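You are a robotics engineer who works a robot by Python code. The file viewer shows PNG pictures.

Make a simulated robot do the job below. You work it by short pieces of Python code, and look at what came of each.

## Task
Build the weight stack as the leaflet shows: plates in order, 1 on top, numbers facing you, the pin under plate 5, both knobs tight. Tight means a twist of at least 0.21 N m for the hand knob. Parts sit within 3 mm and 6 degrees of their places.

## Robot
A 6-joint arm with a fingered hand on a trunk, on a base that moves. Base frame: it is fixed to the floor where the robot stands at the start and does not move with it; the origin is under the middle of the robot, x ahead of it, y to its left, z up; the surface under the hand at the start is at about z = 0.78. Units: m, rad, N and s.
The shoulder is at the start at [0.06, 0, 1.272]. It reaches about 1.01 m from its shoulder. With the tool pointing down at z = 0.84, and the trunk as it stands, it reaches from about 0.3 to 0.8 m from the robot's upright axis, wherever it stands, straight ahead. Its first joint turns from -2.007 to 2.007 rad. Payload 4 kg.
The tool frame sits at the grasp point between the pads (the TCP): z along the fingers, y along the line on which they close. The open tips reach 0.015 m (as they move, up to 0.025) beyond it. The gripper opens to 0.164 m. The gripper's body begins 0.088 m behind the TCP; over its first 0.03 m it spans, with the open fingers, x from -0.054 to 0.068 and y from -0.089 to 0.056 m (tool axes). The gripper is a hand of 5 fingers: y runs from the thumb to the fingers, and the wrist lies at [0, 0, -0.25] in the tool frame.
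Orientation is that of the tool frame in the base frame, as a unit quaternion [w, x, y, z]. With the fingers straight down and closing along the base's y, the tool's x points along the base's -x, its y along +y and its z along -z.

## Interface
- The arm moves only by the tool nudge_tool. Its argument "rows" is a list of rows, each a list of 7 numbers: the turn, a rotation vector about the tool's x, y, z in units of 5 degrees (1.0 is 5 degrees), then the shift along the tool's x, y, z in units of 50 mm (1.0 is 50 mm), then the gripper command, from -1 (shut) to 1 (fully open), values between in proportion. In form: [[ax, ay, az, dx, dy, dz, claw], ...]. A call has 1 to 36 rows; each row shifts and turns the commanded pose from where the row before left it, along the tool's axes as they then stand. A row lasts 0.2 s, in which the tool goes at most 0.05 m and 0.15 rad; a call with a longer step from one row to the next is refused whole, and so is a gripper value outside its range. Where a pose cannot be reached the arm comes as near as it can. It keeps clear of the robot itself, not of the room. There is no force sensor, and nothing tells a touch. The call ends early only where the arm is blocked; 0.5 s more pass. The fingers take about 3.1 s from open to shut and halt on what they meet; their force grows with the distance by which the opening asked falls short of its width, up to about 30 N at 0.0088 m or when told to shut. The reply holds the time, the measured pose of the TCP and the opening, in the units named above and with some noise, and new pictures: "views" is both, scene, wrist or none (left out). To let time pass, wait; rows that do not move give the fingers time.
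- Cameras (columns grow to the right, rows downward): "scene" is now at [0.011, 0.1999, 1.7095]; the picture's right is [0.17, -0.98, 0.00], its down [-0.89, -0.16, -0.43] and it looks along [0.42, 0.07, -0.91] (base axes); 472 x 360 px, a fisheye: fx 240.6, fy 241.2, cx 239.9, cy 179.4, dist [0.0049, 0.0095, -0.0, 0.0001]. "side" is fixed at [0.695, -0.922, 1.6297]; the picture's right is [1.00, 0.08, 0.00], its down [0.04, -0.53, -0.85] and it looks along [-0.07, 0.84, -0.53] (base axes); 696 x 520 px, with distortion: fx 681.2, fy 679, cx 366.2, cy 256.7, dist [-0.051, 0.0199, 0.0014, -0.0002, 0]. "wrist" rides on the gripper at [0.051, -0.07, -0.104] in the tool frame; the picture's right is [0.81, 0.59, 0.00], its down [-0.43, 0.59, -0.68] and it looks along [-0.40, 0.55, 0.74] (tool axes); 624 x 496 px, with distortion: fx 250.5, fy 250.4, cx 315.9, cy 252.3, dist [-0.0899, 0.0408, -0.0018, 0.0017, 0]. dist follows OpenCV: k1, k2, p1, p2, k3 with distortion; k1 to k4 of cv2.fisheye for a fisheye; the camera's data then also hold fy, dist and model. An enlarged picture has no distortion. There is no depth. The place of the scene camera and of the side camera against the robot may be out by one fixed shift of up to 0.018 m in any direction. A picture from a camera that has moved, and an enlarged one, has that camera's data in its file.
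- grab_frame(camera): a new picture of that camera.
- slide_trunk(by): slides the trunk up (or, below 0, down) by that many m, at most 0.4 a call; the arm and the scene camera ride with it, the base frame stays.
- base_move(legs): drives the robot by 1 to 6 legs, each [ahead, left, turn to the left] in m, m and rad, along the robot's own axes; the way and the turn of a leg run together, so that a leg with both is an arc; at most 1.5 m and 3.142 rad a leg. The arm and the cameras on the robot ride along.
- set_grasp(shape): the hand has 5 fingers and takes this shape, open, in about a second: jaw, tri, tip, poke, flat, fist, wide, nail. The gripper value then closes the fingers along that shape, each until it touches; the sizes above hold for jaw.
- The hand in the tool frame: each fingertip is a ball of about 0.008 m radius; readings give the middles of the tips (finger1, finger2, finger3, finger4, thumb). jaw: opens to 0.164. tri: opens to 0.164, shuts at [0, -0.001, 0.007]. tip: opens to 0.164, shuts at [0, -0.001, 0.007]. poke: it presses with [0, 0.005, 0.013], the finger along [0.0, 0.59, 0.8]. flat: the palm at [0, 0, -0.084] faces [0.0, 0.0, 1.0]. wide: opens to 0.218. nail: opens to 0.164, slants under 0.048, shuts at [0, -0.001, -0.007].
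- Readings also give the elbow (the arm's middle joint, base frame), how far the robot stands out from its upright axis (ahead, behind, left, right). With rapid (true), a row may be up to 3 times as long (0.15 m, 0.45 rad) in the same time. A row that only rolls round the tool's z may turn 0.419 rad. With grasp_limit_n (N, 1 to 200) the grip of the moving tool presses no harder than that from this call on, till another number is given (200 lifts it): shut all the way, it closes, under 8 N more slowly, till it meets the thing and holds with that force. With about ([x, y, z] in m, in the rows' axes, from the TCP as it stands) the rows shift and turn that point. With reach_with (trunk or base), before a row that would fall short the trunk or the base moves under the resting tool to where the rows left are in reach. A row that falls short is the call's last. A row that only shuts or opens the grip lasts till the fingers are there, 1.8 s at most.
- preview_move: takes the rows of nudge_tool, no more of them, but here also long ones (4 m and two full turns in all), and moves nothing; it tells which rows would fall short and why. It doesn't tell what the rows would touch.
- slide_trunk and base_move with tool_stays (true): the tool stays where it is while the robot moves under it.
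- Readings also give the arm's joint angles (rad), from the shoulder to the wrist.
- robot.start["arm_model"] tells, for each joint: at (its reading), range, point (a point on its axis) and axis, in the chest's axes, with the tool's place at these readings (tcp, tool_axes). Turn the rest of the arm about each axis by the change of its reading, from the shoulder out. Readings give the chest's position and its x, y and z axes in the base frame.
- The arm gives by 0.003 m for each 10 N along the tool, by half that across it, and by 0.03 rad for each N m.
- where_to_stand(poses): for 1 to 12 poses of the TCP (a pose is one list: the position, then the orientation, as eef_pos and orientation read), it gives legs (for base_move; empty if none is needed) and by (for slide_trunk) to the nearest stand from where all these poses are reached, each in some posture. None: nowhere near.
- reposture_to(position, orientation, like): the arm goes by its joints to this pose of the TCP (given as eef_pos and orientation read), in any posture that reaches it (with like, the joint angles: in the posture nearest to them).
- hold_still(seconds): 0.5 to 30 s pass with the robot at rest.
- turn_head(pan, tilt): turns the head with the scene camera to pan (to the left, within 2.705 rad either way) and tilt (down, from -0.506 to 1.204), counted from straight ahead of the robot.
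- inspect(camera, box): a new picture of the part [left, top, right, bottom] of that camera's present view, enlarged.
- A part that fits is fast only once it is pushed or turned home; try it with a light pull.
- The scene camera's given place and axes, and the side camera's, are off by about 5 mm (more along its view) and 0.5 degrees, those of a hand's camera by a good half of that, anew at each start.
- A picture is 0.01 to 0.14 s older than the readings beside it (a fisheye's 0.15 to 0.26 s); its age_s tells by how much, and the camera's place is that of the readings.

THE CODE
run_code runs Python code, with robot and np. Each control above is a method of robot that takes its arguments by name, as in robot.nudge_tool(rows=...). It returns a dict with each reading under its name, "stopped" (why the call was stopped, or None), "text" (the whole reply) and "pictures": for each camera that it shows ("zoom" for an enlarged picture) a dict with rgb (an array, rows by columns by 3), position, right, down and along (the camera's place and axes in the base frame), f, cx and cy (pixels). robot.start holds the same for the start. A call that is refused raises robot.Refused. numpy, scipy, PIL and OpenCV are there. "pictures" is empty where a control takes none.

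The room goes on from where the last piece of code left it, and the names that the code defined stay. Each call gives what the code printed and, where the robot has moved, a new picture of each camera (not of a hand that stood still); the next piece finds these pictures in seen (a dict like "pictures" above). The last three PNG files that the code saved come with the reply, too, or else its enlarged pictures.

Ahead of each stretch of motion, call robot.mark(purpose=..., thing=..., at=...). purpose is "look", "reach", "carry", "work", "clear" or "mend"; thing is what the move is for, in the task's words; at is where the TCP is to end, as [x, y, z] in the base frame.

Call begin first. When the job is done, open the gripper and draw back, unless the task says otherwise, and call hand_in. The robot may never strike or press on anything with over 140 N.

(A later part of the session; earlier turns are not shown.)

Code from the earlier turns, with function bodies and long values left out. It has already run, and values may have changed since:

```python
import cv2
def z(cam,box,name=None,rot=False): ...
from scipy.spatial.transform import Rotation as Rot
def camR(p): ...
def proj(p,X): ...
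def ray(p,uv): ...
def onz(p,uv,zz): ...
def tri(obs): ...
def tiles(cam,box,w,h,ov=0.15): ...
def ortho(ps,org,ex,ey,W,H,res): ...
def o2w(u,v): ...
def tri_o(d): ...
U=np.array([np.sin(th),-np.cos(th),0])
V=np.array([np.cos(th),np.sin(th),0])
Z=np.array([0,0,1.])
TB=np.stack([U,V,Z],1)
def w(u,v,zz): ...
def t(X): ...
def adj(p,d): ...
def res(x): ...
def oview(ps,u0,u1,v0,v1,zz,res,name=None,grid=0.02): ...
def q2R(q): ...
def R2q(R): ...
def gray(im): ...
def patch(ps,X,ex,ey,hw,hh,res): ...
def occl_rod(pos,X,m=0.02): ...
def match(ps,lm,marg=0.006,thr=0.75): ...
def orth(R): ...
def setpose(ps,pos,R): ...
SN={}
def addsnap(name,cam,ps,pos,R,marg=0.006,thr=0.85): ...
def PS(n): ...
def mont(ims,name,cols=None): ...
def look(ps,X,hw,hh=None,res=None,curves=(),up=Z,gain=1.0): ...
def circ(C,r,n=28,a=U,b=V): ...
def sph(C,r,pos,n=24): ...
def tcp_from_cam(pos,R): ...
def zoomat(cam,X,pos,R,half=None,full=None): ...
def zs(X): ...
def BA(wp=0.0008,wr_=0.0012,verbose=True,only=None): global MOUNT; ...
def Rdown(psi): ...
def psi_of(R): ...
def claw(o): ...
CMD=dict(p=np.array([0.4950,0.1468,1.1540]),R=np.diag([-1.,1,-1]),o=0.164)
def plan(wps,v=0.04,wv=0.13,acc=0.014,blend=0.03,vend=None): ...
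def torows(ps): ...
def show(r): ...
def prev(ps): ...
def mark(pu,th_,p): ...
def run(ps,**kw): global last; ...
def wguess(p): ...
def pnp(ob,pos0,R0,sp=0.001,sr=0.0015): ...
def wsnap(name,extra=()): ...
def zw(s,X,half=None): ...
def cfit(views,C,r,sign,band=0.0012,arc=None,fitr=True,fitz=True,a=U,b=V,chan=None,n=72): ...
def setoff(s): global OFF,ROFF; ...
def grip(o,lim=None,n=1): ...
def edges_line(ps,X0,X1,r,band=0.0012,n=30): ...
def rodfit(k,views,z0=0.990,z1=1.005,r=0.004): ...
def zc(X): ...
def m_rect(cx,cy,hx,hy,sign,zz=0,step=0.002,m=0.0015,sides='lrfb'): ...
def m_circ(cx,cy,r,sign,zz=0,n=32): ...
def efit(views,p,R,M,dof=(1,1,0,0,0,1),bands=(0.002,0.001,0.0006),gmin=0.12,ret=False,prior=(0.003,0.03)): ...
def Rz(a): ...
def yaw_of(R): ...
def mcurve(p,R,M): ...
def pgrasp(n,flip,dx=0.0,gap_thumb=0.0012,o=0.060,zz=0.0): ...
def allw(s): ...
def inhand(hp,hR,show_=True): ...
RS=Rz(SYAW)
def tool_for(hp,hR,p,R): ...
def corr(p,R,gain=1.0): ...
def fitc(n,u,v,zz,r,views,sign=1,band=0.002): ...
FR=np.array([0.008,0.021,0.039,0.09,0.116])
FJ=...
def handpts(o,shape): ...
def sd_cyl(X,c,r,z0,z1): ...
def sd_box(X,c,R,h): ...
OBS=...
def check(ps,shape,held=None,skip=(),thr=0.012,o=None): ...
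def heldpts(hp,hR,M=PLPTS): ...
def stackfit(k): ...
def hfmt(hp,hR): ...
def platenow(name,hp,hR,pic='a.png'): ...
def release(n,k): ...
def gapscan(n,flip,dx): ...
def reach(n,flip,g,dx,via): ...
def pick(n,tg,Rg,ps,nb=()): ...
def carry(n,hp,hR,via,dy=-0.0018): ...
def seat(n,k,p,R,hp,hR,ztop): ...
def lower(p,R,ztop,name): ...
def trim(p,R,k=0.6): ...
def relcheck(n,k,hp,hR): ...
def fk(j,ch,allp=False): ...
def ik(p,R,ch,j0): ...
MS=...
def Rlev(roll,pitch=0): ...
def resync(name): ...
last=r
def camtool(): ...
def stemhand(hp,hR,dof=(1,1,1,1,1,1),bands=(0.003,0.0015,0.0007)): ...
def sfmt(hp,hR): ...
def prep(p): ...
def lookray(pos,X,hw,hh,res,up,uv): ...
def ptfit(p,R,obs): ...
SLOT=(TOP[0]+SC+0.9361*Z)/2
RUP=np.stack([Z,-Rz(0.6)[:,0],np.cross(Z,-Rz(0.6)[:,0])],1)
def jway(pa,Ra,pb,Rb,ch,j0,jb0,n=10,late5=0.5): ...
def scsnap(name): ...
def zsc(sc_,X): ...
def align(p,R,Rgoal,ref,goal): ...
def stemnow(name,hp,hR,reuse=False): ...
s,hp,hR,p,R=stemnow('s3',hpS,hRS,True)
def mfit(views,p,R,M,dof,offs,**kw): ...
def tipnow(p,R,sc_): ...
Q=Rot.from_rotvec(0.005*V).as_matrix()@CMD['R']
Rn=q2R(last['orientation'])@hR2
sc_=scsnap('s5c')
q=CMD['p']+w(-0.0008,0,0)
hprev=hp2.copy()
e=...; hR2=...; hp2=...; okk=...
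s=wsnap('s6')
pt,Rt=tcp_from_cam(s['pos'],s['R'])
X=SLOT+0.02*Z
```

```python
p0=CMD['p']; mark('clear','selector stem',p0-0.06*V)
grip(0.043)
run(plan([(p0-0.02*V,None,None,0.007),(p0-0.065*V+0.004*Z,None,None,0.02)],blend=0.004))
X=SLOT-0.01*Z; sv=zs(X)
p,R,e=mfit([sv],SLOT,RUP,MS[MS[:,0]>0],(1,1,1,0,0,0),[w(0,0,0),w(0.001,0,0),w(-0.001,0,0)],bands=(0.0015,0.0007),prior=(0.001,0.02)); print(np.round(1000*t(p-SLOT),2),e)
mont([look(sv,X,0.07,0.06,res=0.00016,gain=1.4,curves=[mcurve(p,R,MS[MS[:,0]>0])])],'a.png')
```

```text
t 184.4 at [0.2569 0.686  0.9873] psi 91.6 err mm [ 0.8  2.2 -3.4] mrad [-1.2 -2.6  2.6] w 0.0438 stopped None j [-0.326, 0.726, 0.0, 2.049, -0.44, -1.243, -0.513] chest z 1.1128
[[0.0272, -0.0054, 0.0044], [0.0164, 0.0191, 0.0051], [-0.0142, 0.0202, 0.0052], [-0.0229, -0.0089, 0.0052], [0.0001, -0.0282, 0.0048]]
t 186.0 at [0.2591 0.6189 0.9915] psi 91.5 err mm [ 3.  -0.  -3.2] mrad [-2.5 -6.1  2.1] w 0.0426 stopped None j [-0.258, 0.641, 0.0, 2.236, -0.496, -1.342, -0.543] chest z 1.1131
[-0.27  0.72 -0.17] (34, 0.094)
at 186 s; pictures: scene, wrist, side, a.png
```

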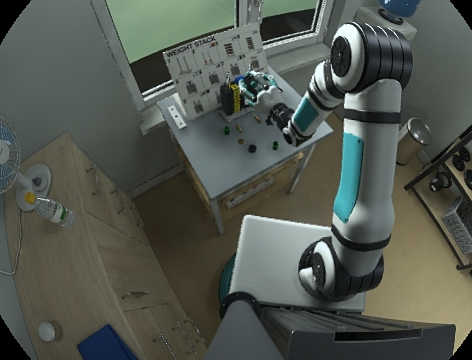

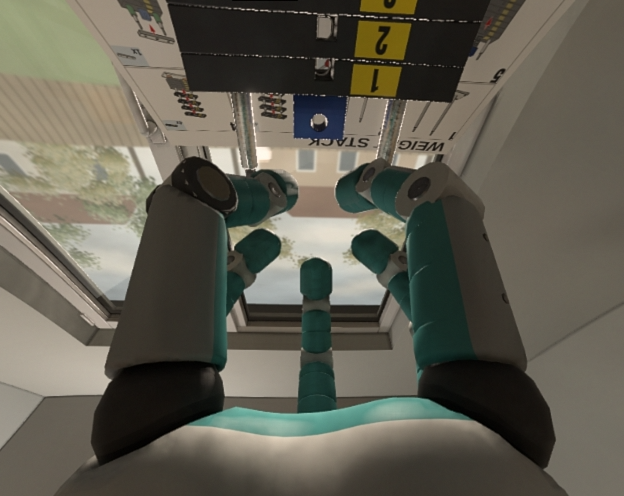

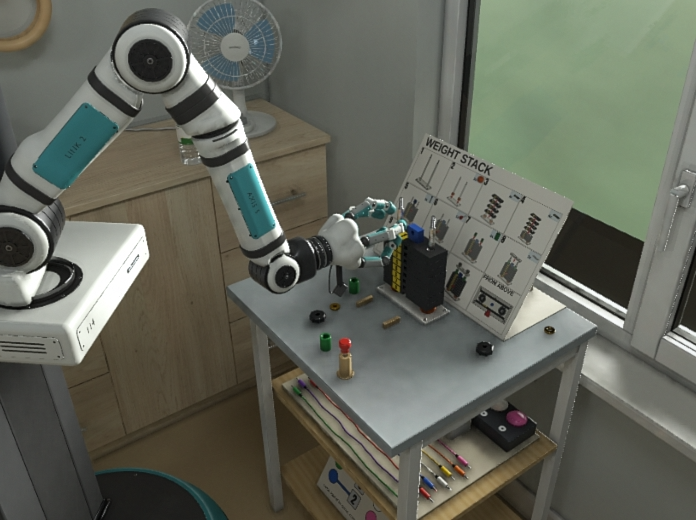

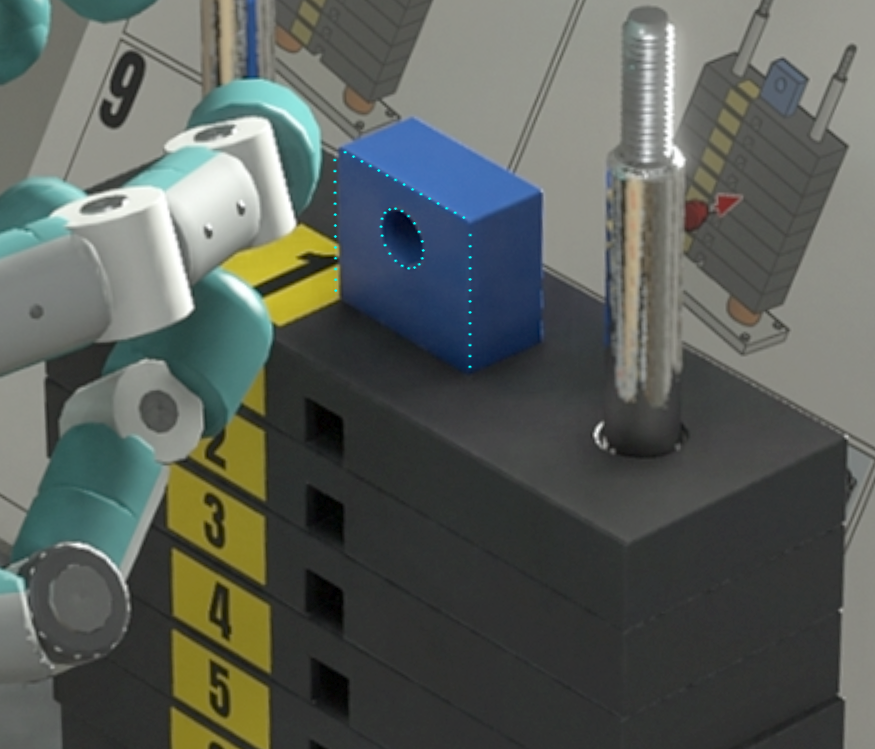

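```python
OBS['head']=lambda X:sd_box(X,SLOT+0.014*Z,RS,np.array([0.016,0.008,0.014]))
OBS['stick2']=lambda X:sd_box(X,w(0.201,0.606,0.7885),TB,np.array([0.004,0.019,0.006]))
pos,Rc=wguess(robot.grab_frame(camera='wrist')['pictures']['wrist']); pt,Rt=tcp_from_cam(pos,Rc)
sv=setpose(tiles('side',[240,195,420,305],116,86),SN['side']['pos'],SN['side']['R'])
ax=Rt[:,2]; d=pt-0.15*ax-sv[0]['position']; up=np.cross(np.cross(ax,d),ax); nn=np.cross(ax,d); nn/=np.linalg.norm(nn); nn*=np.sign(nn[2])
im=ortho(sv,pt-0.33*ax+0.08*nn,ax,-nn,1400,640,0.00025)
for k in range(0,1400,40): im[:,k]=(im[:,k]*0.75+60).astype(np.uint8)
for k in range(0,640,40): im[k]=(im[k]*0.75+60).astype(np.uint8)
mont([im],'a.png')
X=w(0.357,0.447,0.845); v1=zs(X); sc_=scsnap('s7c'); v2=zsc(sc_,X)
C,rr,e=cfit([v1,v2,PS('w1')],w(0.357,0.447,0.858),0.008,0,band=0.002); print(t(C),rr,e)
def lathe(C,ax,prof,pos):
    n=np.cross(ax,C-pos); n/=np.linalg.norm(n); return np.array([C+a*ax+sg*r_*n for a,r_ in prof for sg in(-1,1)])
prof=[(-a,r_) for a,r_ in((0,0.008),(0.003,0.011),(0.006,0.011),(0.009,0.011),(0.012,0.0098),(0.017,0.0065),(0.024,0.008),(0.027,0.0035),(0.03,0.0035))]
ims=[look(v,X,0.018,0.025,res=0.00008,curves=[circ(C,rr),lathe(C,Z,prof,v[0]['position'])]) for v in(v1,v2,PS('w1'))]
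mont(ims,'b.png')
X=w(0.255,0.667,0.861); v=zs(X)
im=ortho(v,X-0.035*U+0.03*Z,U,-Z,700,600,0.0001); im=(255*(im/255.)**0.6).astype(np.uint8)
for k in range(0,700,50): im[:10,k]=255
for k in range(0,600,50): im[k,:10]=255
mont([im],'c.png')
```

```text
s7c 42 6.43702528142764e-05
[0.35687325 0.44745554 0.8594434 ] 0.008838170591278104 0.545411787687149
at 186 s; pictures: a.png, b.png, c.png
```

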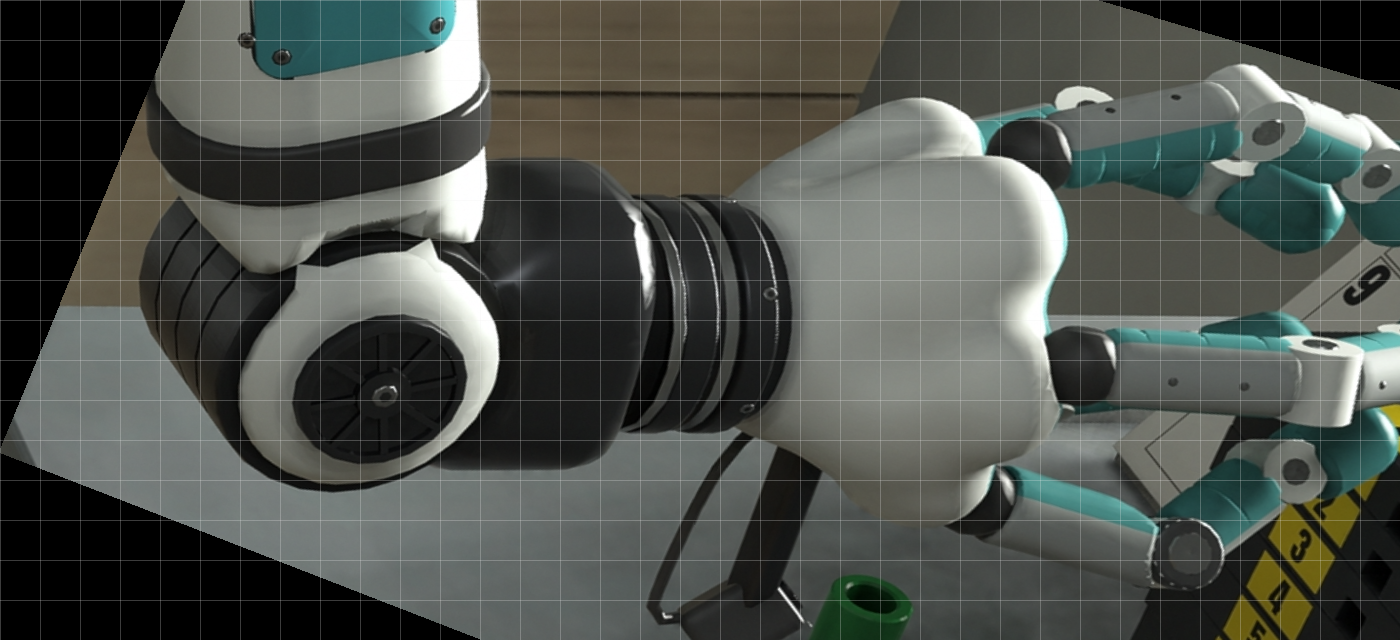

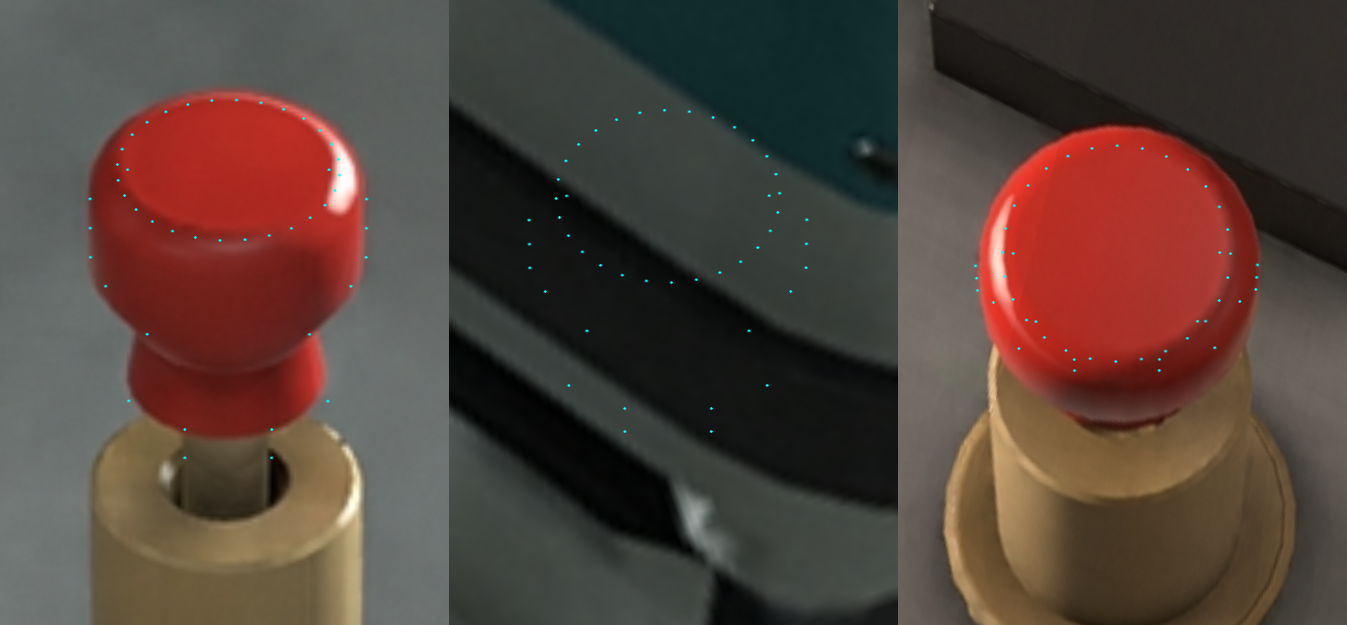

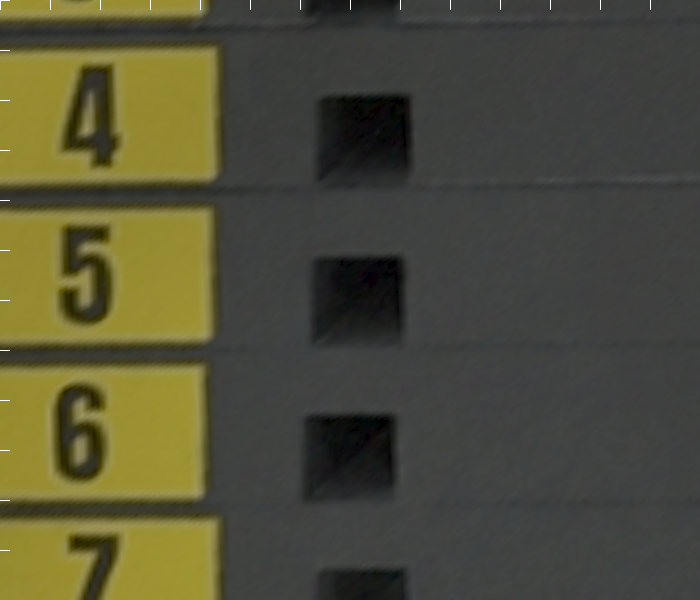

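```python
def handpts(o,shape):
    P=[];tag=[]
    for i,hd in enumerate((-18,54,126,198,270)):
        e=np.array([np.cos(np.radians(hd)),np.sin(np.radians(hd)),0])
        for r_ in ([0.116,0.094] if shape!='jaw' and i in(0,3) else [o/2+0.008]):
            a=[np.interp(r_,FR,FJ[:,c]) for c in range(5)]; J=[(0.043,-0.088),(a[0],a[1]),(a[2],a[3]),(r_,a[4]-0.001)]
            for k in range(3):
                for f in np.linspace(0,1,6):
                    rr,zz=np.array(J[k])*(1-f)+np.array(J[k+1])*f; P.append(np.r_[e*rr+[0,0,zz],0.0105-(0.0025*f if k==2 else 0)]); tag.append('f%d'%(i+1))
    for zz,rr in((-0.096,0.043),(-0.108,0.042),(-0.12,0.035),(-0.135,0.026),(-0.15,0.019),(-0.165,0.019),(-0.19,0.028),(-0.205,0.028),(-0.22,0.029),(-0.235,0.031),(-0.25,0.034),(-0.265,0.031),(-0.28,0.022)):
        for a in np.linspace(0,2*np.pi,24,endpoint=False): P.append([rr*np.cos(a),rr*np.sin(a),zz,0.012]); tag.append('body')
    for rr in(0,0.02):
        for a in np.linspace(0,2*np.pi,8,endpoint=False): P.append([rr*np.cos(a),rr*np.sin(a),-0.096,0.012]); tag.append('palm')
    P.append([0.056,-0.077,-0.113,0.02]);P.append([0.04,-0.055,-0.12,0.012]);P.append([0.045,-0.062,-0.15,0.008]); tag+=['cam']*3
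    return np.array(P),tag
PIN=w(0.3568,0.4475,0.8594); HOLE=w(0.2559,0.6668,0.8609); DV=RS[:,1]
RF=Rlev(60,8); aT=RF.T@DV; print('pin axis in tool',aT)
CH=np.array(last['chest position']); CH2=CH-0.15*Z
for v in(0.58,0.652): jf,e,m=ik(w(0.256,v,0.861),RF,CH2,[-0.3,0.4,0,2.3,-0.3,-1.2,1]); print(v,np.round(jf,2),round(m,2))
tl=np.cross(aT,[0,0,1.]); RT=Rot.from_rotvec(tl/np.linalg.norm(tl)*np.arccos(aT[2])).as_matrix()
for psi in(-40,-60,-80):
    RP=Rdown(psi)@RT; j,e,m=ik(PIN,RP,CH2,[-0.1,0.4,0,2,0,1,0.5]); print(psi,np.round(RP@aT,3),np.round(j,2),round(m,2))
RP=Rdown(-60)@RT
GP=PIN-0.0085*Z-RP@np.array([0,0,0.006]); print(t(GP))
CMD['p']=CMD['p']+w(-0.0005,0.001,-0.002)
way=jway(CMD['p']-0.02*V+0.02*Z,CMD['R'],GP+0.19*Z,RP,CH,last['joint angles'],[-0.1,0.4,0,2,0,1,0.5])
print([np.round(t(q[0]),3).tolist() for q in way])
```

```text
pin axis in tool [0.12052744 0.06958655 0.99026807]
0.58 [-0.23  0.44  0.    2.38 -0.54 -1.15  1.21] 0.19
0.652 [-0.31  0.53  0.    2.18 -0.48 -1.04  1.24] 0.37
-40 [-0. -0. -1.] [-0.22  0.35  0.    1.77 -0.12  1.12  0.25] 0.29
-60 [-0. -0. -1.] [-0.2   0.37  0.    1.74 -0.08  1.16  0.56] 0.25
-80 [-0. -0. -1.] [-0.18  0.38  0.    1.72 -0.03  1.18  0.87] 0.23
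[0.3568     0.44833504 0.85684161]
[-0.25  0.57  0.    2.3  -0.51 -1.34 -0.54] [-0.2   0.33  0.    1.69 -0.07  1.24  0.56] 0.08 0.17
[[0.256, 0.6, 1.013], [0.31, 0.616, 0.992], [0.357, 0.618, 0.974], [0.39, 0.611, 0.96], [0.403, 0.602, 0.949], [0.4, 0.59, 0.946], [0.394, 0.573, 0.949], [0.385, 0.549, 0.961], [0.377, 0.52, 0.981], [0.367, 0.485, 1.009], [0.357, 0.448, 1.047]]
at 186 s; pictures: none, as the robot has not moved
```

```python
RP=Rdown(-70)@RT; GP=PIN-0.0085*Z-RP@np.array([0,0,0.006])
way=jway(CMD['p']-0.03*V+0.025*Z,CMD['R'],GP+0.19*Z,RP,CH,last['joint angles'],[-0.1,0.4,0,2,0,1,0.5])
way[-1]=(GP+0.19*Z,RP,0.035)
ps=plan(way,v=0.045,wv=0.135,blend=0.012); out=check(ps,'jaw',thr=0.04); tx=prev(ps); print(tx[:200])
assert tx.startswith('every') and all(v[0]>0.015 for v in out.values())
mark('reach','pin',GP)
run(ps)
r=robot.slide_trunk(by=-0.15); last=r; print(r['eef_pos'],r['chest position'],r['joint angles'],r['gripper_width'])
s=resync('p0')
v1=zs(PIN); vw=zw(s,PIN)
mont([look(v,PIN,0.03,0.035,res=0.00012,curves=[circ(PIN,0.0088),lathe(PIN,Z,prof,v[0]['position'])]) for v in(v1,vw)],'a.png')
```

```text
[-0.24  0.54  0.    2.33 -0.52 -1.34 -0.53] [-0.19  0.33  0.    1.68 -0.05  1.25  0.71] 0.07 0.16
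22 rows; near: {}
every row is in reach
fingertips at the last pose, as now bent (base frame): [[0.579, 0.053, 1.038], [0.601, 0.028, 1.038], [0.585, -0.002, 1.041], [0.552, 0.004, 1.044], [0.547, 0.038, 1.043]]
t 190.9 at [0.3581 0.4493 1.0477] psi -69.8 err mm [1.1 0.9 0.9] mrad [ 0.8 -4.2  7.5] w 0.0341 stopped None j [-0.185, 0.328, 0.0, 1.684, -0.054, 1.255, 0.703] chest z 1.1131
[0.5741, 0.0259, 0.8991] [0.0191, -0.0552, 0.9627] [-0.185, 0.328, 0.0, 1.681, -0.054, 1.26, 0.712] 0.0346
p0 n 0 res -1.00 tcp [0.3563 0.4477 0.8985] -cmd mm [-2.32 -1.3  -0.56] mrad [ 0.8  0.3 -2.1]
at 193 s; pictures: scene, wrist, side, a.png
```

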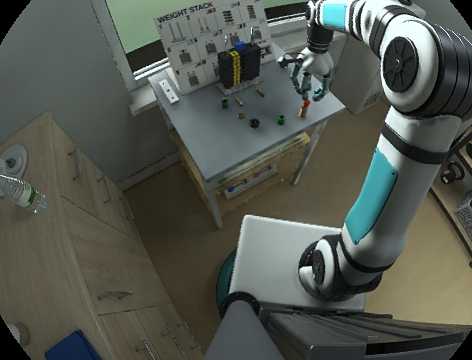

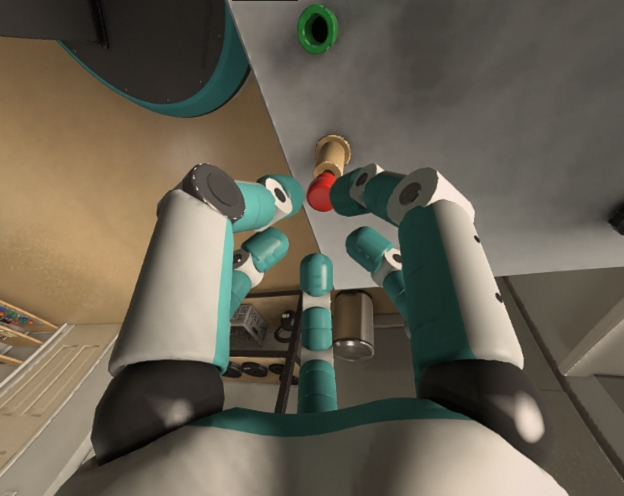

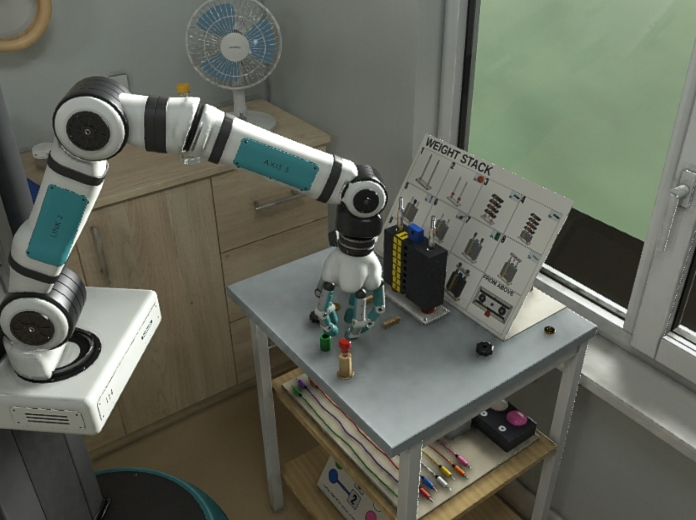

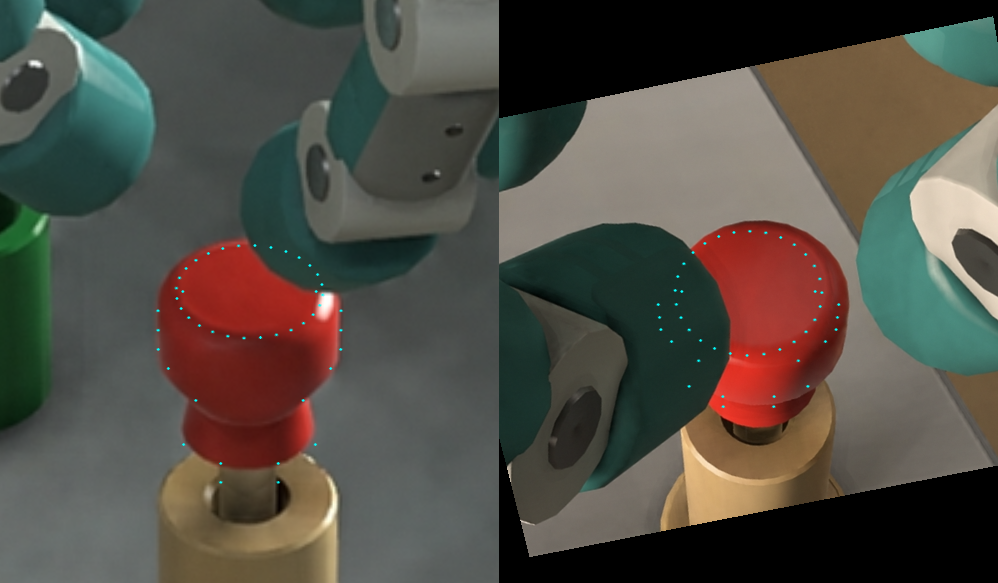

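```python
CMD['p']=CMD['p']+w(0.0005,0.0011,0)
GP=PIN-0.0085*Z-RP@np.array([0.001,0.0003,0.006])
run(plan([(GP+0.018*Z,RP,0.035,0.015),(GP,RP,None,0.008)],blend=0.008))
grip(0.0,18)
def pinview(X,s=None,name='a.png',cv=()):
    full=robot.grab_frame(camera='wrist')['pictures']['wrist']; pos,Rc=wguess(full)
    vw=zoomat('wrist',X,pos,Rc,(70,55),full); v1=zs(X)
    mont([look(v,X,0.03,0.04,res=0.00012,curves=cv) for v in(v1,vw)],name); return v1,vw
pinview(PIN-0.012*Z,cv=[circ(PIN,0.0088)]);
```

```text
t 194.8 at [0.3589 0.4462 0.8564] psi -69.8 err mm [ 1.8 -1.1 -0.6] mrad [4.2 3.2 6.9] w 0.0346 stopped None j [-0.18, 0.37, 0.0, 1.731, -0.051, 1.169, 0.698] chest z 0.9627
t 196.3 at [0.3588 0.4466 0.8563] psi -69.8 err mm [ 1.8 -0.7 -0.7] mrad [4.2 3.2 6.9] w 0.0165 stopped None j [-0.18, 0.37, 0.0, 1.731, -0.049, 1.168, 0.698] chest z 0.9627
[[0.0153, -0.0042, 0.0069], [0.0088, 0.0129, 0.0069], [-0.0103, 0.0133, 0.0059], [-0.0154, -0.0054, 0.0055], [-0.0002, -0.0148, 0.0064]]
at 196 s; pictures: scene, wrist, side, a.png
```

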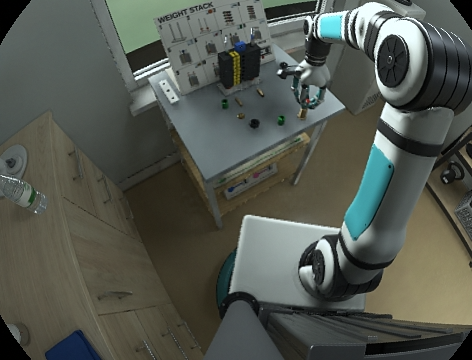

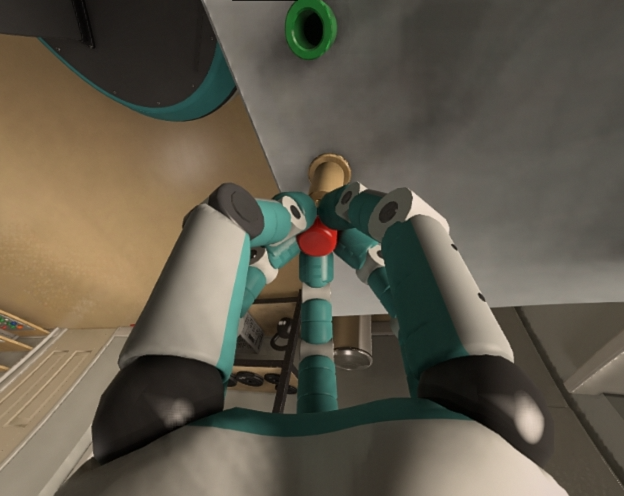

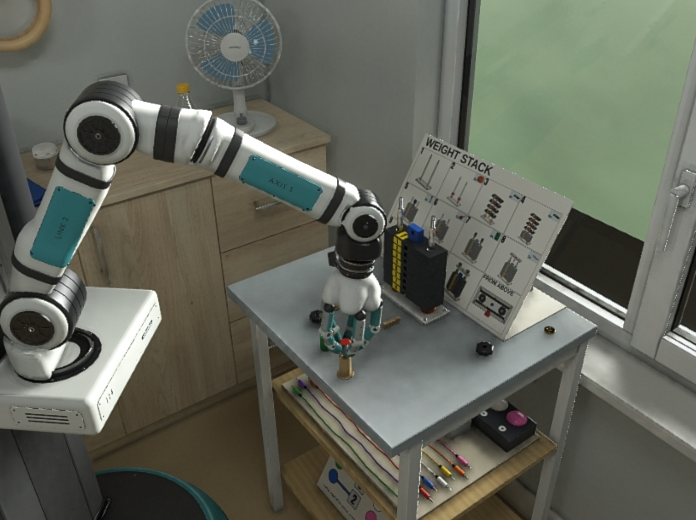

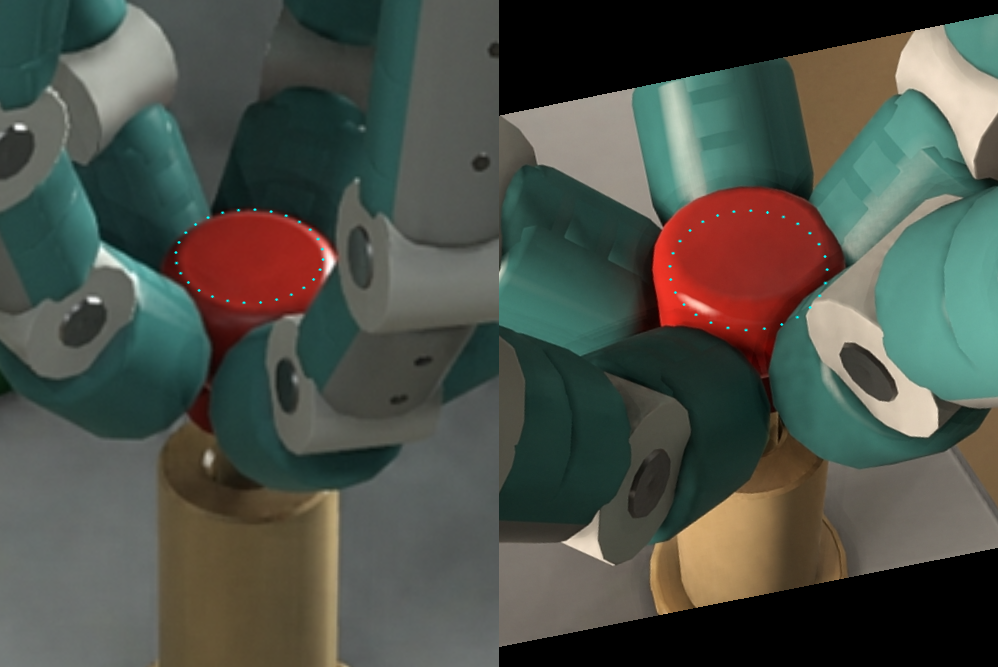

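```python
p0=CMD['p']; OBS['pin']=lambda X:sd_cyl(X,PIN,0.0115,0.78,0.8295)
mark('carry','pin',HOLE-0.02*DV)
run(plan([(p0+0.045*Z,None,None,0.012),(p0+0.075*Z,None,None,0.02)],blend=0.004)); print(last['fingertips'])
X=PIN+0.035*Z
sc_=scsnap('p1c')
full=robot.grab_frame(camera='wrist')['pictures']['wrist']; pos,Rc=wguess(full)
vs=[zs(X),zsc(sc_,X),zoomat('wrist',X,pos,Rc,(70,55),full)]
axl=np.array([PIN+(0.075-a)*Z for a in np.arange(0,0.095,0.005)])
mont([look(v,X,0.02,0.05,res=0.00012,curves=[axl]) for v in vs],'a.png')
```

```text
t 198.3 at [0.361  0.4485 0.9309] psi -69.8 err mm [ 4.   1.2 -1.1] mrad [4.2 3.2 6.9] w 0.0164 stopped None j [-0.18, 0.298, 0.0, 1.635, -0.047, 1.337, 0.691] chest z 0.9627
[[0.0142, -0.0043, 0.0066], [0.0107, 0.013, 0.0066], [-0.0103, 0.0133, 0.0059], [-0.0154, -0.0054, 0.0055], [-0.0002, -0.0148, 0.0064]]
p1c 43 8.638055013550538e-05
at 198 s; pictures: scene, wrist, side, a.png
```

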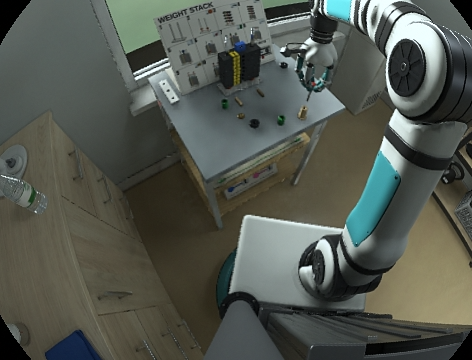

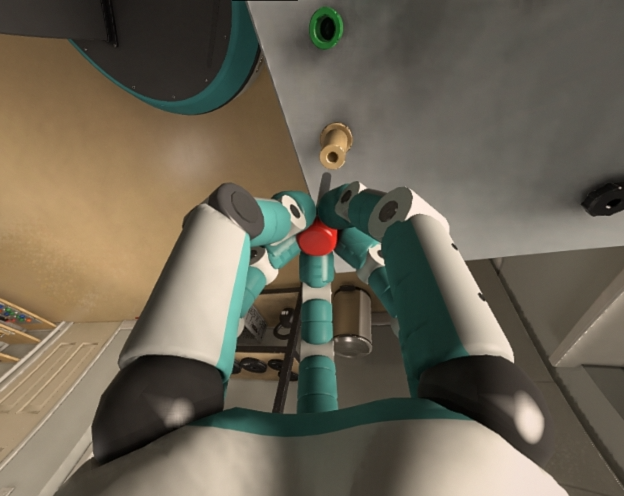

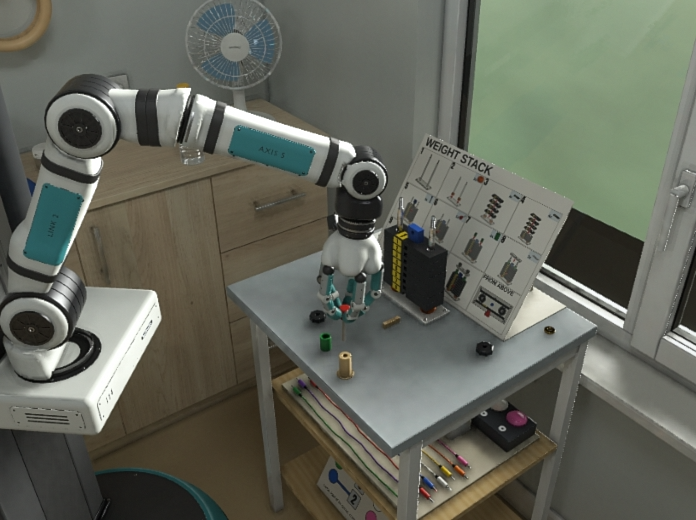

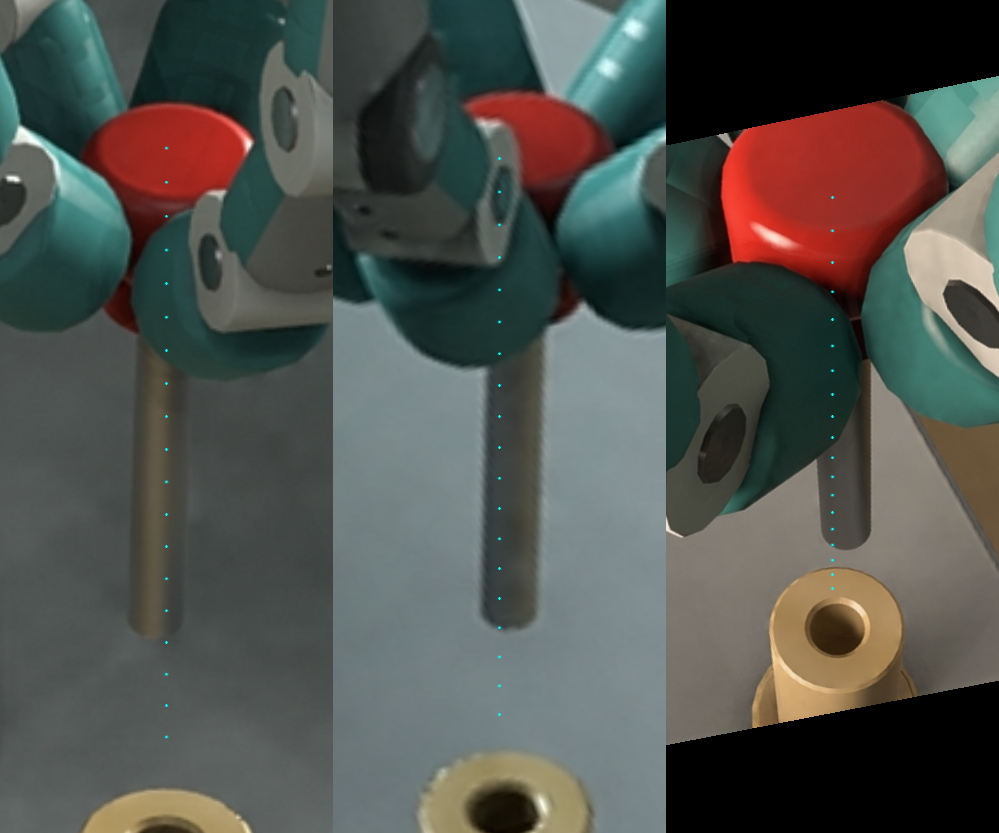

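```python
def bar_off(ps,X0,X1,r,band=0.003):
    pos=ps[0]['position']; ax=(X1-X0)/np.linalg.norm(X1-X0); nn=np.cross(X0-pos,ax); nn/=np.linalg.norm(nn)
    res_=0.00005; L=np.linalg.norm(X1-X0)
    im=patch(ps,(X0+X1)/2,nn,ax*(L/2/0.002),r+band+0.0003,0.002,res_).astype(np.float32)
    g=np.linalg.norm(np.gradient(cv2.GaussianBlur(np.log(im+15),(0,0),2).mean(0),axis=0),axis=1); xs=(np.arange(len(g))-len(g)//2)*res_
    cs=np.arange(-band,band,res_); sc=np.sqrt(np.interp(cs-r,xs,g)*np.interp(cs+r,xs,g)); return nn,cs[sc.argmax()],sc.max()
def pinfit(views,tip,ax,st=((0.003,0.012),(0.016,0.026),(0.028,0.038)),verb=True):
    """ax points toward the tip"""
    for band in(0.003,0.001):
        a=np.cross(ax,[0.3,0.5,0.8]); a/=np.linalg.norm(a); b=np.cross(ax,a); A=[];y=[]
        for v,sts in views:
            for s0,s1 in sts or st:
                nn,o,q=bar_off(v,tip-s0*ax,tip-s1*ax,0.0034,band); m=(s0+s1)/2; A.append([nn@a,nn@b,-m*nn@a,-m*nn@b]); y.append(o)
        A=np.array(A); y=np.array(y); x=np.linalg.lstsq(np.vstack([A,np.diag([0,0,1e-3,1e-3])]),np.r_[y,0,0,0,0],rcond=None)[0]
        tip=tip+x[0]*a+x[1]*b; ax=ax+x[2]*a+x[3]*b; ax/=np.linalg.norm(ax)
    if verb: print('res mm',np.round(1000*(A@x-y),2))
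    return tip,ax
tip,ax=pinfit([(vs[0],None),(vs[1],None)],PIN+0.0025*Z,-Z); print(t(tip),t(ax))
def pincv(tip,ax):
    a=np.cross(ax,[0.3,0.5,0.8]); a/=np.linalg.norm(a); b=np.cross(ax,a)
    return [circ(tip,0.003,14,a,b),circ(tip-0.052*ax,0.008,24,a,b),circ(tip-0.074*ax,0.0088,24,a,b)]
mont([look(v,X,0.02,0.05,res=0.00012,curves=pincv(tip,ax)+[lathe(tip,-ax,[(a,0.0035) for a in np.arange(0.002,0.05,0.004)],v[0]['position'])]) for v in vs[:2]],'a.png')
pt,Rt=tcp_from_cam(pos,Rc); tT=Rt.T@(tip-pt); aT=Rt.T@ax; print(tT,aT)
```

```text
res mm [ 0.02 -0.03  0.02  0.   -0.   -0.  ]
[0.35676053 0.44600245 0.86190085] [-2.87278809e-02  3.63221479e-04 -9.99587203e-01]
[0.00753629 0.00416626 0.07074643] [0.12661826 0.04695273 0.99083967]
at 198 s; pictures: a.png
```

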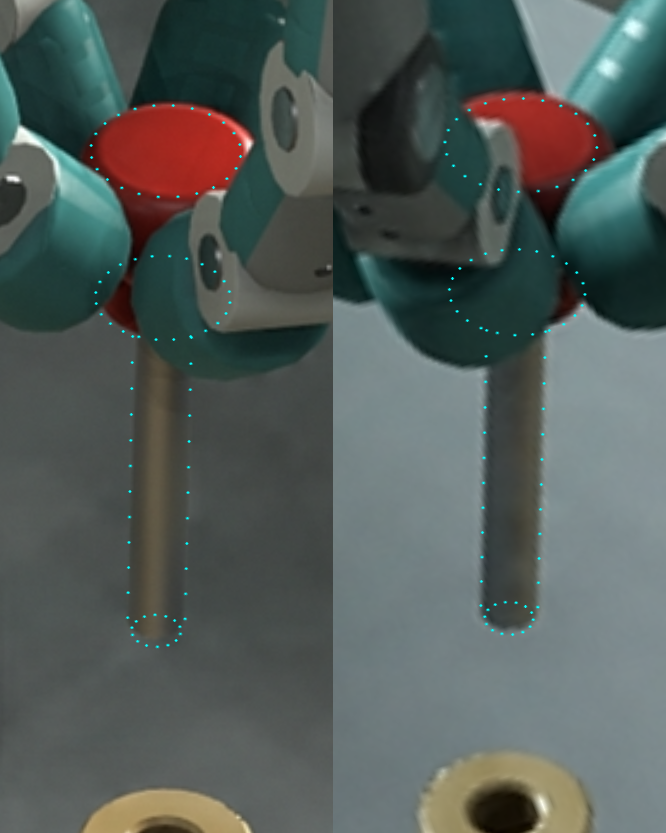

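```python
tT=tT-0.0009*aT
def rot_to(a,b):
    c=np.cross(a,b); n=np.linalg.norm(c); return np.eye(3) if n<1e-9 else Rot.from_rotvec(c/n*np.arctan2(n,a@b)).as_matrix()
RF=Rlev(60,8); RF=rot_to(RF@aT,DV)@RF
tg=HOLE-0.008*DV-RF@tT; print(t(tg))
CH=np.array(last['chest position'])
PINPTS=np.array([np.r_[tT-a*aT,0.0035] for a in np.arange(0.003,0.06,0.005)])
way=jway(CMD['p'],CMD['R'],tg-0.012*DV+0.04*Z,RF,CH,last['joint angles'],[-0.23,0.44,0,2.38,-0.54,-1.15,1.2])
n=len(way); way=[(q[0]+max(0,0.935-0.03*i/(n-1)-q[0][2])*Z,q[1],None) for i,q in enumerate(way)][1:]
print([np.round(t(q[0]),3).tolist() for q in way])
ps=plan(way+[(tg-0.004*DV+0.008*Z,RF,None,0.02),(tg,RF,None,0.01)],v=0.04,wv=0.125,blend=0.012)
out=check(ps,'jaw',PINPTS,o=0.018,thr=0.035); tx=prev(ps); print(tx[:200])
check(ps[:-3],'jaw',PINPTS,o=0.018,thr=0.035)
keep=dict(CMD); CMD.update(p=tg,R=RF); check([(tg+0.06*f*DV,RF,None) for f in np.linspace(0.1,1,10)],'jaw',o=0.018,thr=0.03); CMD.update(keep)
j=last['joint angles']; JJ=[]
for q in ps: j,e,m=ik(q[0],q[1],CH,j); JJ.append(j)
print(np.round(np.array(JJ)[:,[3,4,5,6]],2).T)
```

```text
[0.2549364  0.58844422 0.86178799]
[-0.19  0.3   0.    1.64 -0.05  1.33  0.71] [-0.25  0.31  0.    2.41 -0.52 -1.06  1.25] 0.08 0.15
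[[0.367, 0.477, 0.932], [0.375, 0.505, 0.929], [0.382, 0.53, 0.926], [0.387, 0.55, 0.923], [0.391, 0.565, 0.92], [0.392, 0.575, 0.917], [0.39, 0.579, 0.914], [0.364, 0.585, 0.911], [0.317, 0.587, 0.908], [0.255, 0.576, 0.905]]
19 rows; near: {'pin': (0.0316, 'held', 0), 'stack': (0.0081, 'held', 18), 'rodR': (0.0328, 'held', 14), 'g1': (0.0128, 'body', 18), 'table': (0.0245, 'f4', 18), 'k1': (0.0323, 'body', 18)}
every row is in reach
fingertips at the last pose, as now bent (base frame): [[0.609, 0.208, 0.871], [0.622, 0.195, 0.875], [0.626, 0.185, 0.858], [0.616, 0.194, 0.845], [0.606, 0.207, 0.853]]
16 rows; near: {'pin': (0.0316, 'held', 0), 'stack': (0.0137, 'held', 13), 'rodR': (0.0328, 'held', 14)}
10 rows; near: {'g1': (0.0135, 'body', 0), 'table': (0.0245, 'f4', 9), 'stick': (0.021, 'f4', 9), 'stack': (0.0038, 'f2', 9)}
[[ 1.64  1.66  1.69  1.73  1.78  1.85  1.91  1.99  2.06  2.13  2.2   2.26
   2.31  2.36  2.39  2.41  2.39  2.38  2.36]
 [-0.05 -0.04 -0.03 -0.02 -0.01 -0.    0.    0.    0.   -0.   -0.14 -0.23
  -0.33 -0.41 -0.49 -0.52 -0.51 -0.49 -0.48]
 [ 1.31  1.23  1.1   0.96  0.8   0.63  0.45  0.26  0.07 -0.14 -0.33 -0.52
  -0.68 -0.83 -0.96 -1.05 -1.1  -1.13 -1.14]
 [ 0.71  0.7   0.7   0.69  0.69  0.69  0.69  0.7   0.7   0.71  0.86  0.96
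   1.06  1.15  1.22  1.25  1.23  1.21  1.2 ]]
at 198 s; pictures: scene, wrist, side
```

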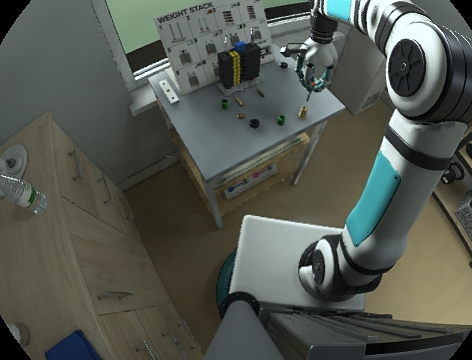

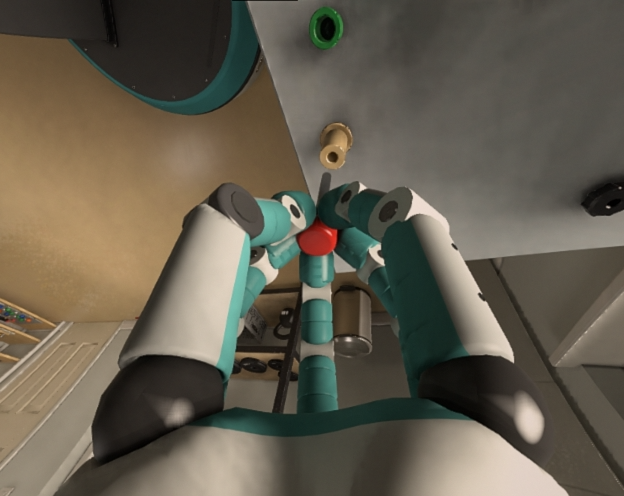

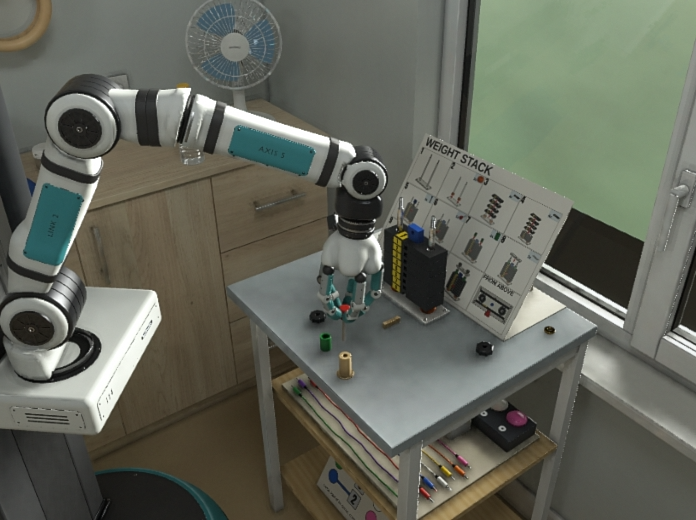

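```python
way=jway(CMD['p'],CMD['R'],tg-0.026*DV+0.045*Z,RF,CH,last['joint angles'],[-0.23,0.44,0,2.38,-0.54,-1.15,1.2])
n=len(way); way=[(q[0]+max(0,0.935-0.028*i/(n-1)-q[0][2])*Z,q[1],None) for i,q in enumerate(way)][1:]
ps=plan(way+[(tg-0.008*DV+0.010*Z,RF,None,0.02),(tg,RF,None,0.008)],v=0.04,wv=0.125,blend=0.01)
out=check(ps,'jaw',PINPTS,o=0.018,thr=0.03); tx=prev(ps); print(tx[:100])
assert tx.startswith('every') and all(v[0]>0.007 for v in out.values())
mark('carry','pin',tg+0.06*DV); run(ps); print(last['fingertips'])
full=robot.grab_frame(camera='wrist')['pictures']['wrist']; pos,Rc=wguess(full); pt,Rt=tcp_from_cam(pos,Rc)
tip,ax=pt+Rt@tT,Rt@aT; X=HOLE-0.02*DV
sc_=scsnap('p2c'); vs=[zs(X),zsc(sc_,X),zoomat('wrist',X+0.01*DV,pos,Rc,(52,41),full)]
sq=np.array([HOLE+a*RS[:,0]+b*Z for a in np.linspace(-0.0045,0.0045,7) for b in np.linspace(-0.0045,0.0045,7) if max(abs(a),abs(b))>0.0044])
mont([look(v,X,0.035,0.03,res=0.00014,gain=1.5,curves=[sq]+pincv(tip,ax)) for v in vs],'a.png')
```

```text
[-0.19  0.3   0.    1.64 -0.05  1.33  0.71] [-0.23  0.27  0.    2.45 -0.54 -1.07  1.26] 0.08 0.12
20 rows; near: {'stack': (0.0081, 'held', 19), 'g1': (0.0128, 'body', 19), 'table': (0.0245, 'f4', 19)}
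every row is in reach
fingertips at the last pose, as now bent (base frame): [[0.61, 0.208, 0.871], 
t 203.1 at [0.2582 0.5868 0.8612] psi -86.2 err mm [ 3.2 -1.6 -0.6] mrad [1.1 4.7 7. ] w 0.0169 stopped None j [-0.243, 0.443, 0.0, 2.365, -0.513, -1.145, 1.215] chest z 0.9627
[[0.0152, -0.0061, 0.0058], [0.0104, 0.0136, 0.0061], [-0.0103, 0.0133, 0.0059], [-0.0154, -0.0054, 0.0055], [-0.0002, -0.0148, 0.0064]]
p2c 43 8.679852179199571e-05
at 203 s; pictures: scene, wrist, side, a.png
```

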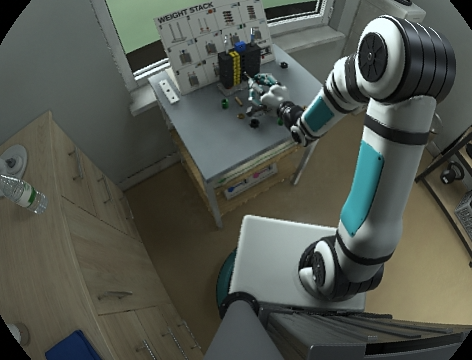

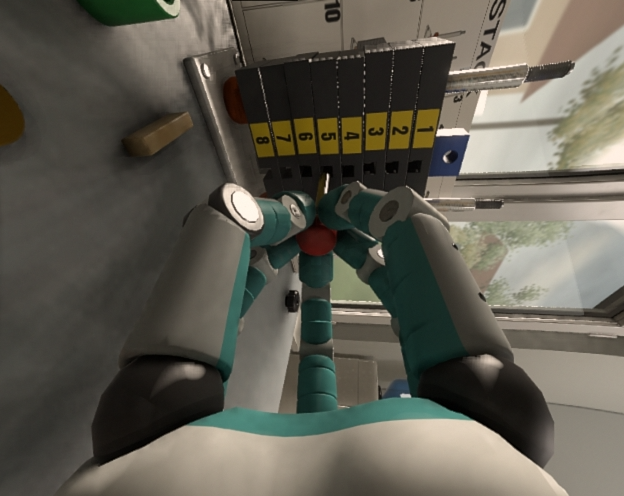

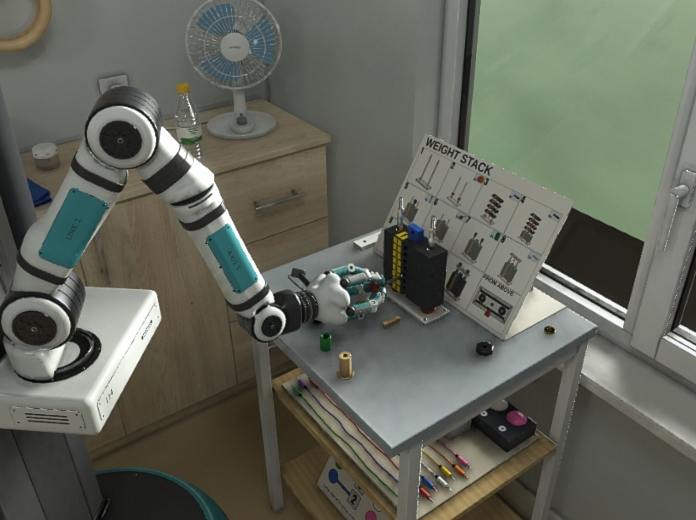

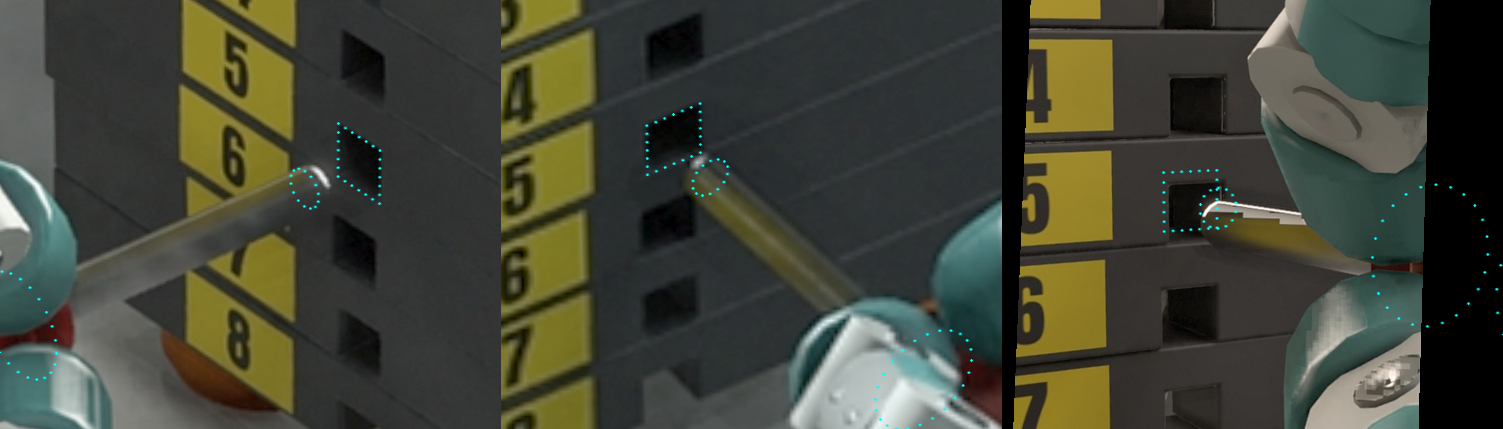

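```python
def pinnow(tip,ax,st=None,sc_=None):
    X=HOLE-0.02*DV; sc_=sc_ or scsnap('pc'); vs=[zs(X),zsc(sc_,X)]
    tip,ax=pinfit([(vs[0],st),(vs[1],st)],tip,ax)
    k=((HOLE-tip)@DV)/(ax@DV); print('at the mouth (u,z) mm',np.round(1000*t(tip+k*ax-HOLE)[[0,2]],2),'gap',round(1000*k,1),'axis deg (u,z)',np.round(np.degrees([ax@RS[:,0],ax[2]]),2))
    mont([look(v,X,0.035,0.03,res=0.0001,gain=1.5,curves=[sq,lathe(tip,-ax,[(a,0.0035) for a in np.arange(0.002,0.05,0.004)],v[0]['position'])]+pincv(tip,ax)[:2]) for v in vs],'a.png')
    return tip,ax
tip,ax=pinnow(tip+0.0015*DV,ax,sc_=sc_)
```

```text
res mm [ 0.03 -0.07  0.04 -0.01  0.02 -0.01]
at the mouth (u,z) mm [-0.48 -1.27] gap 8.4 axis deg (u,z) [-0.53 -1.86]
at 203 s; pictures: a.png
```

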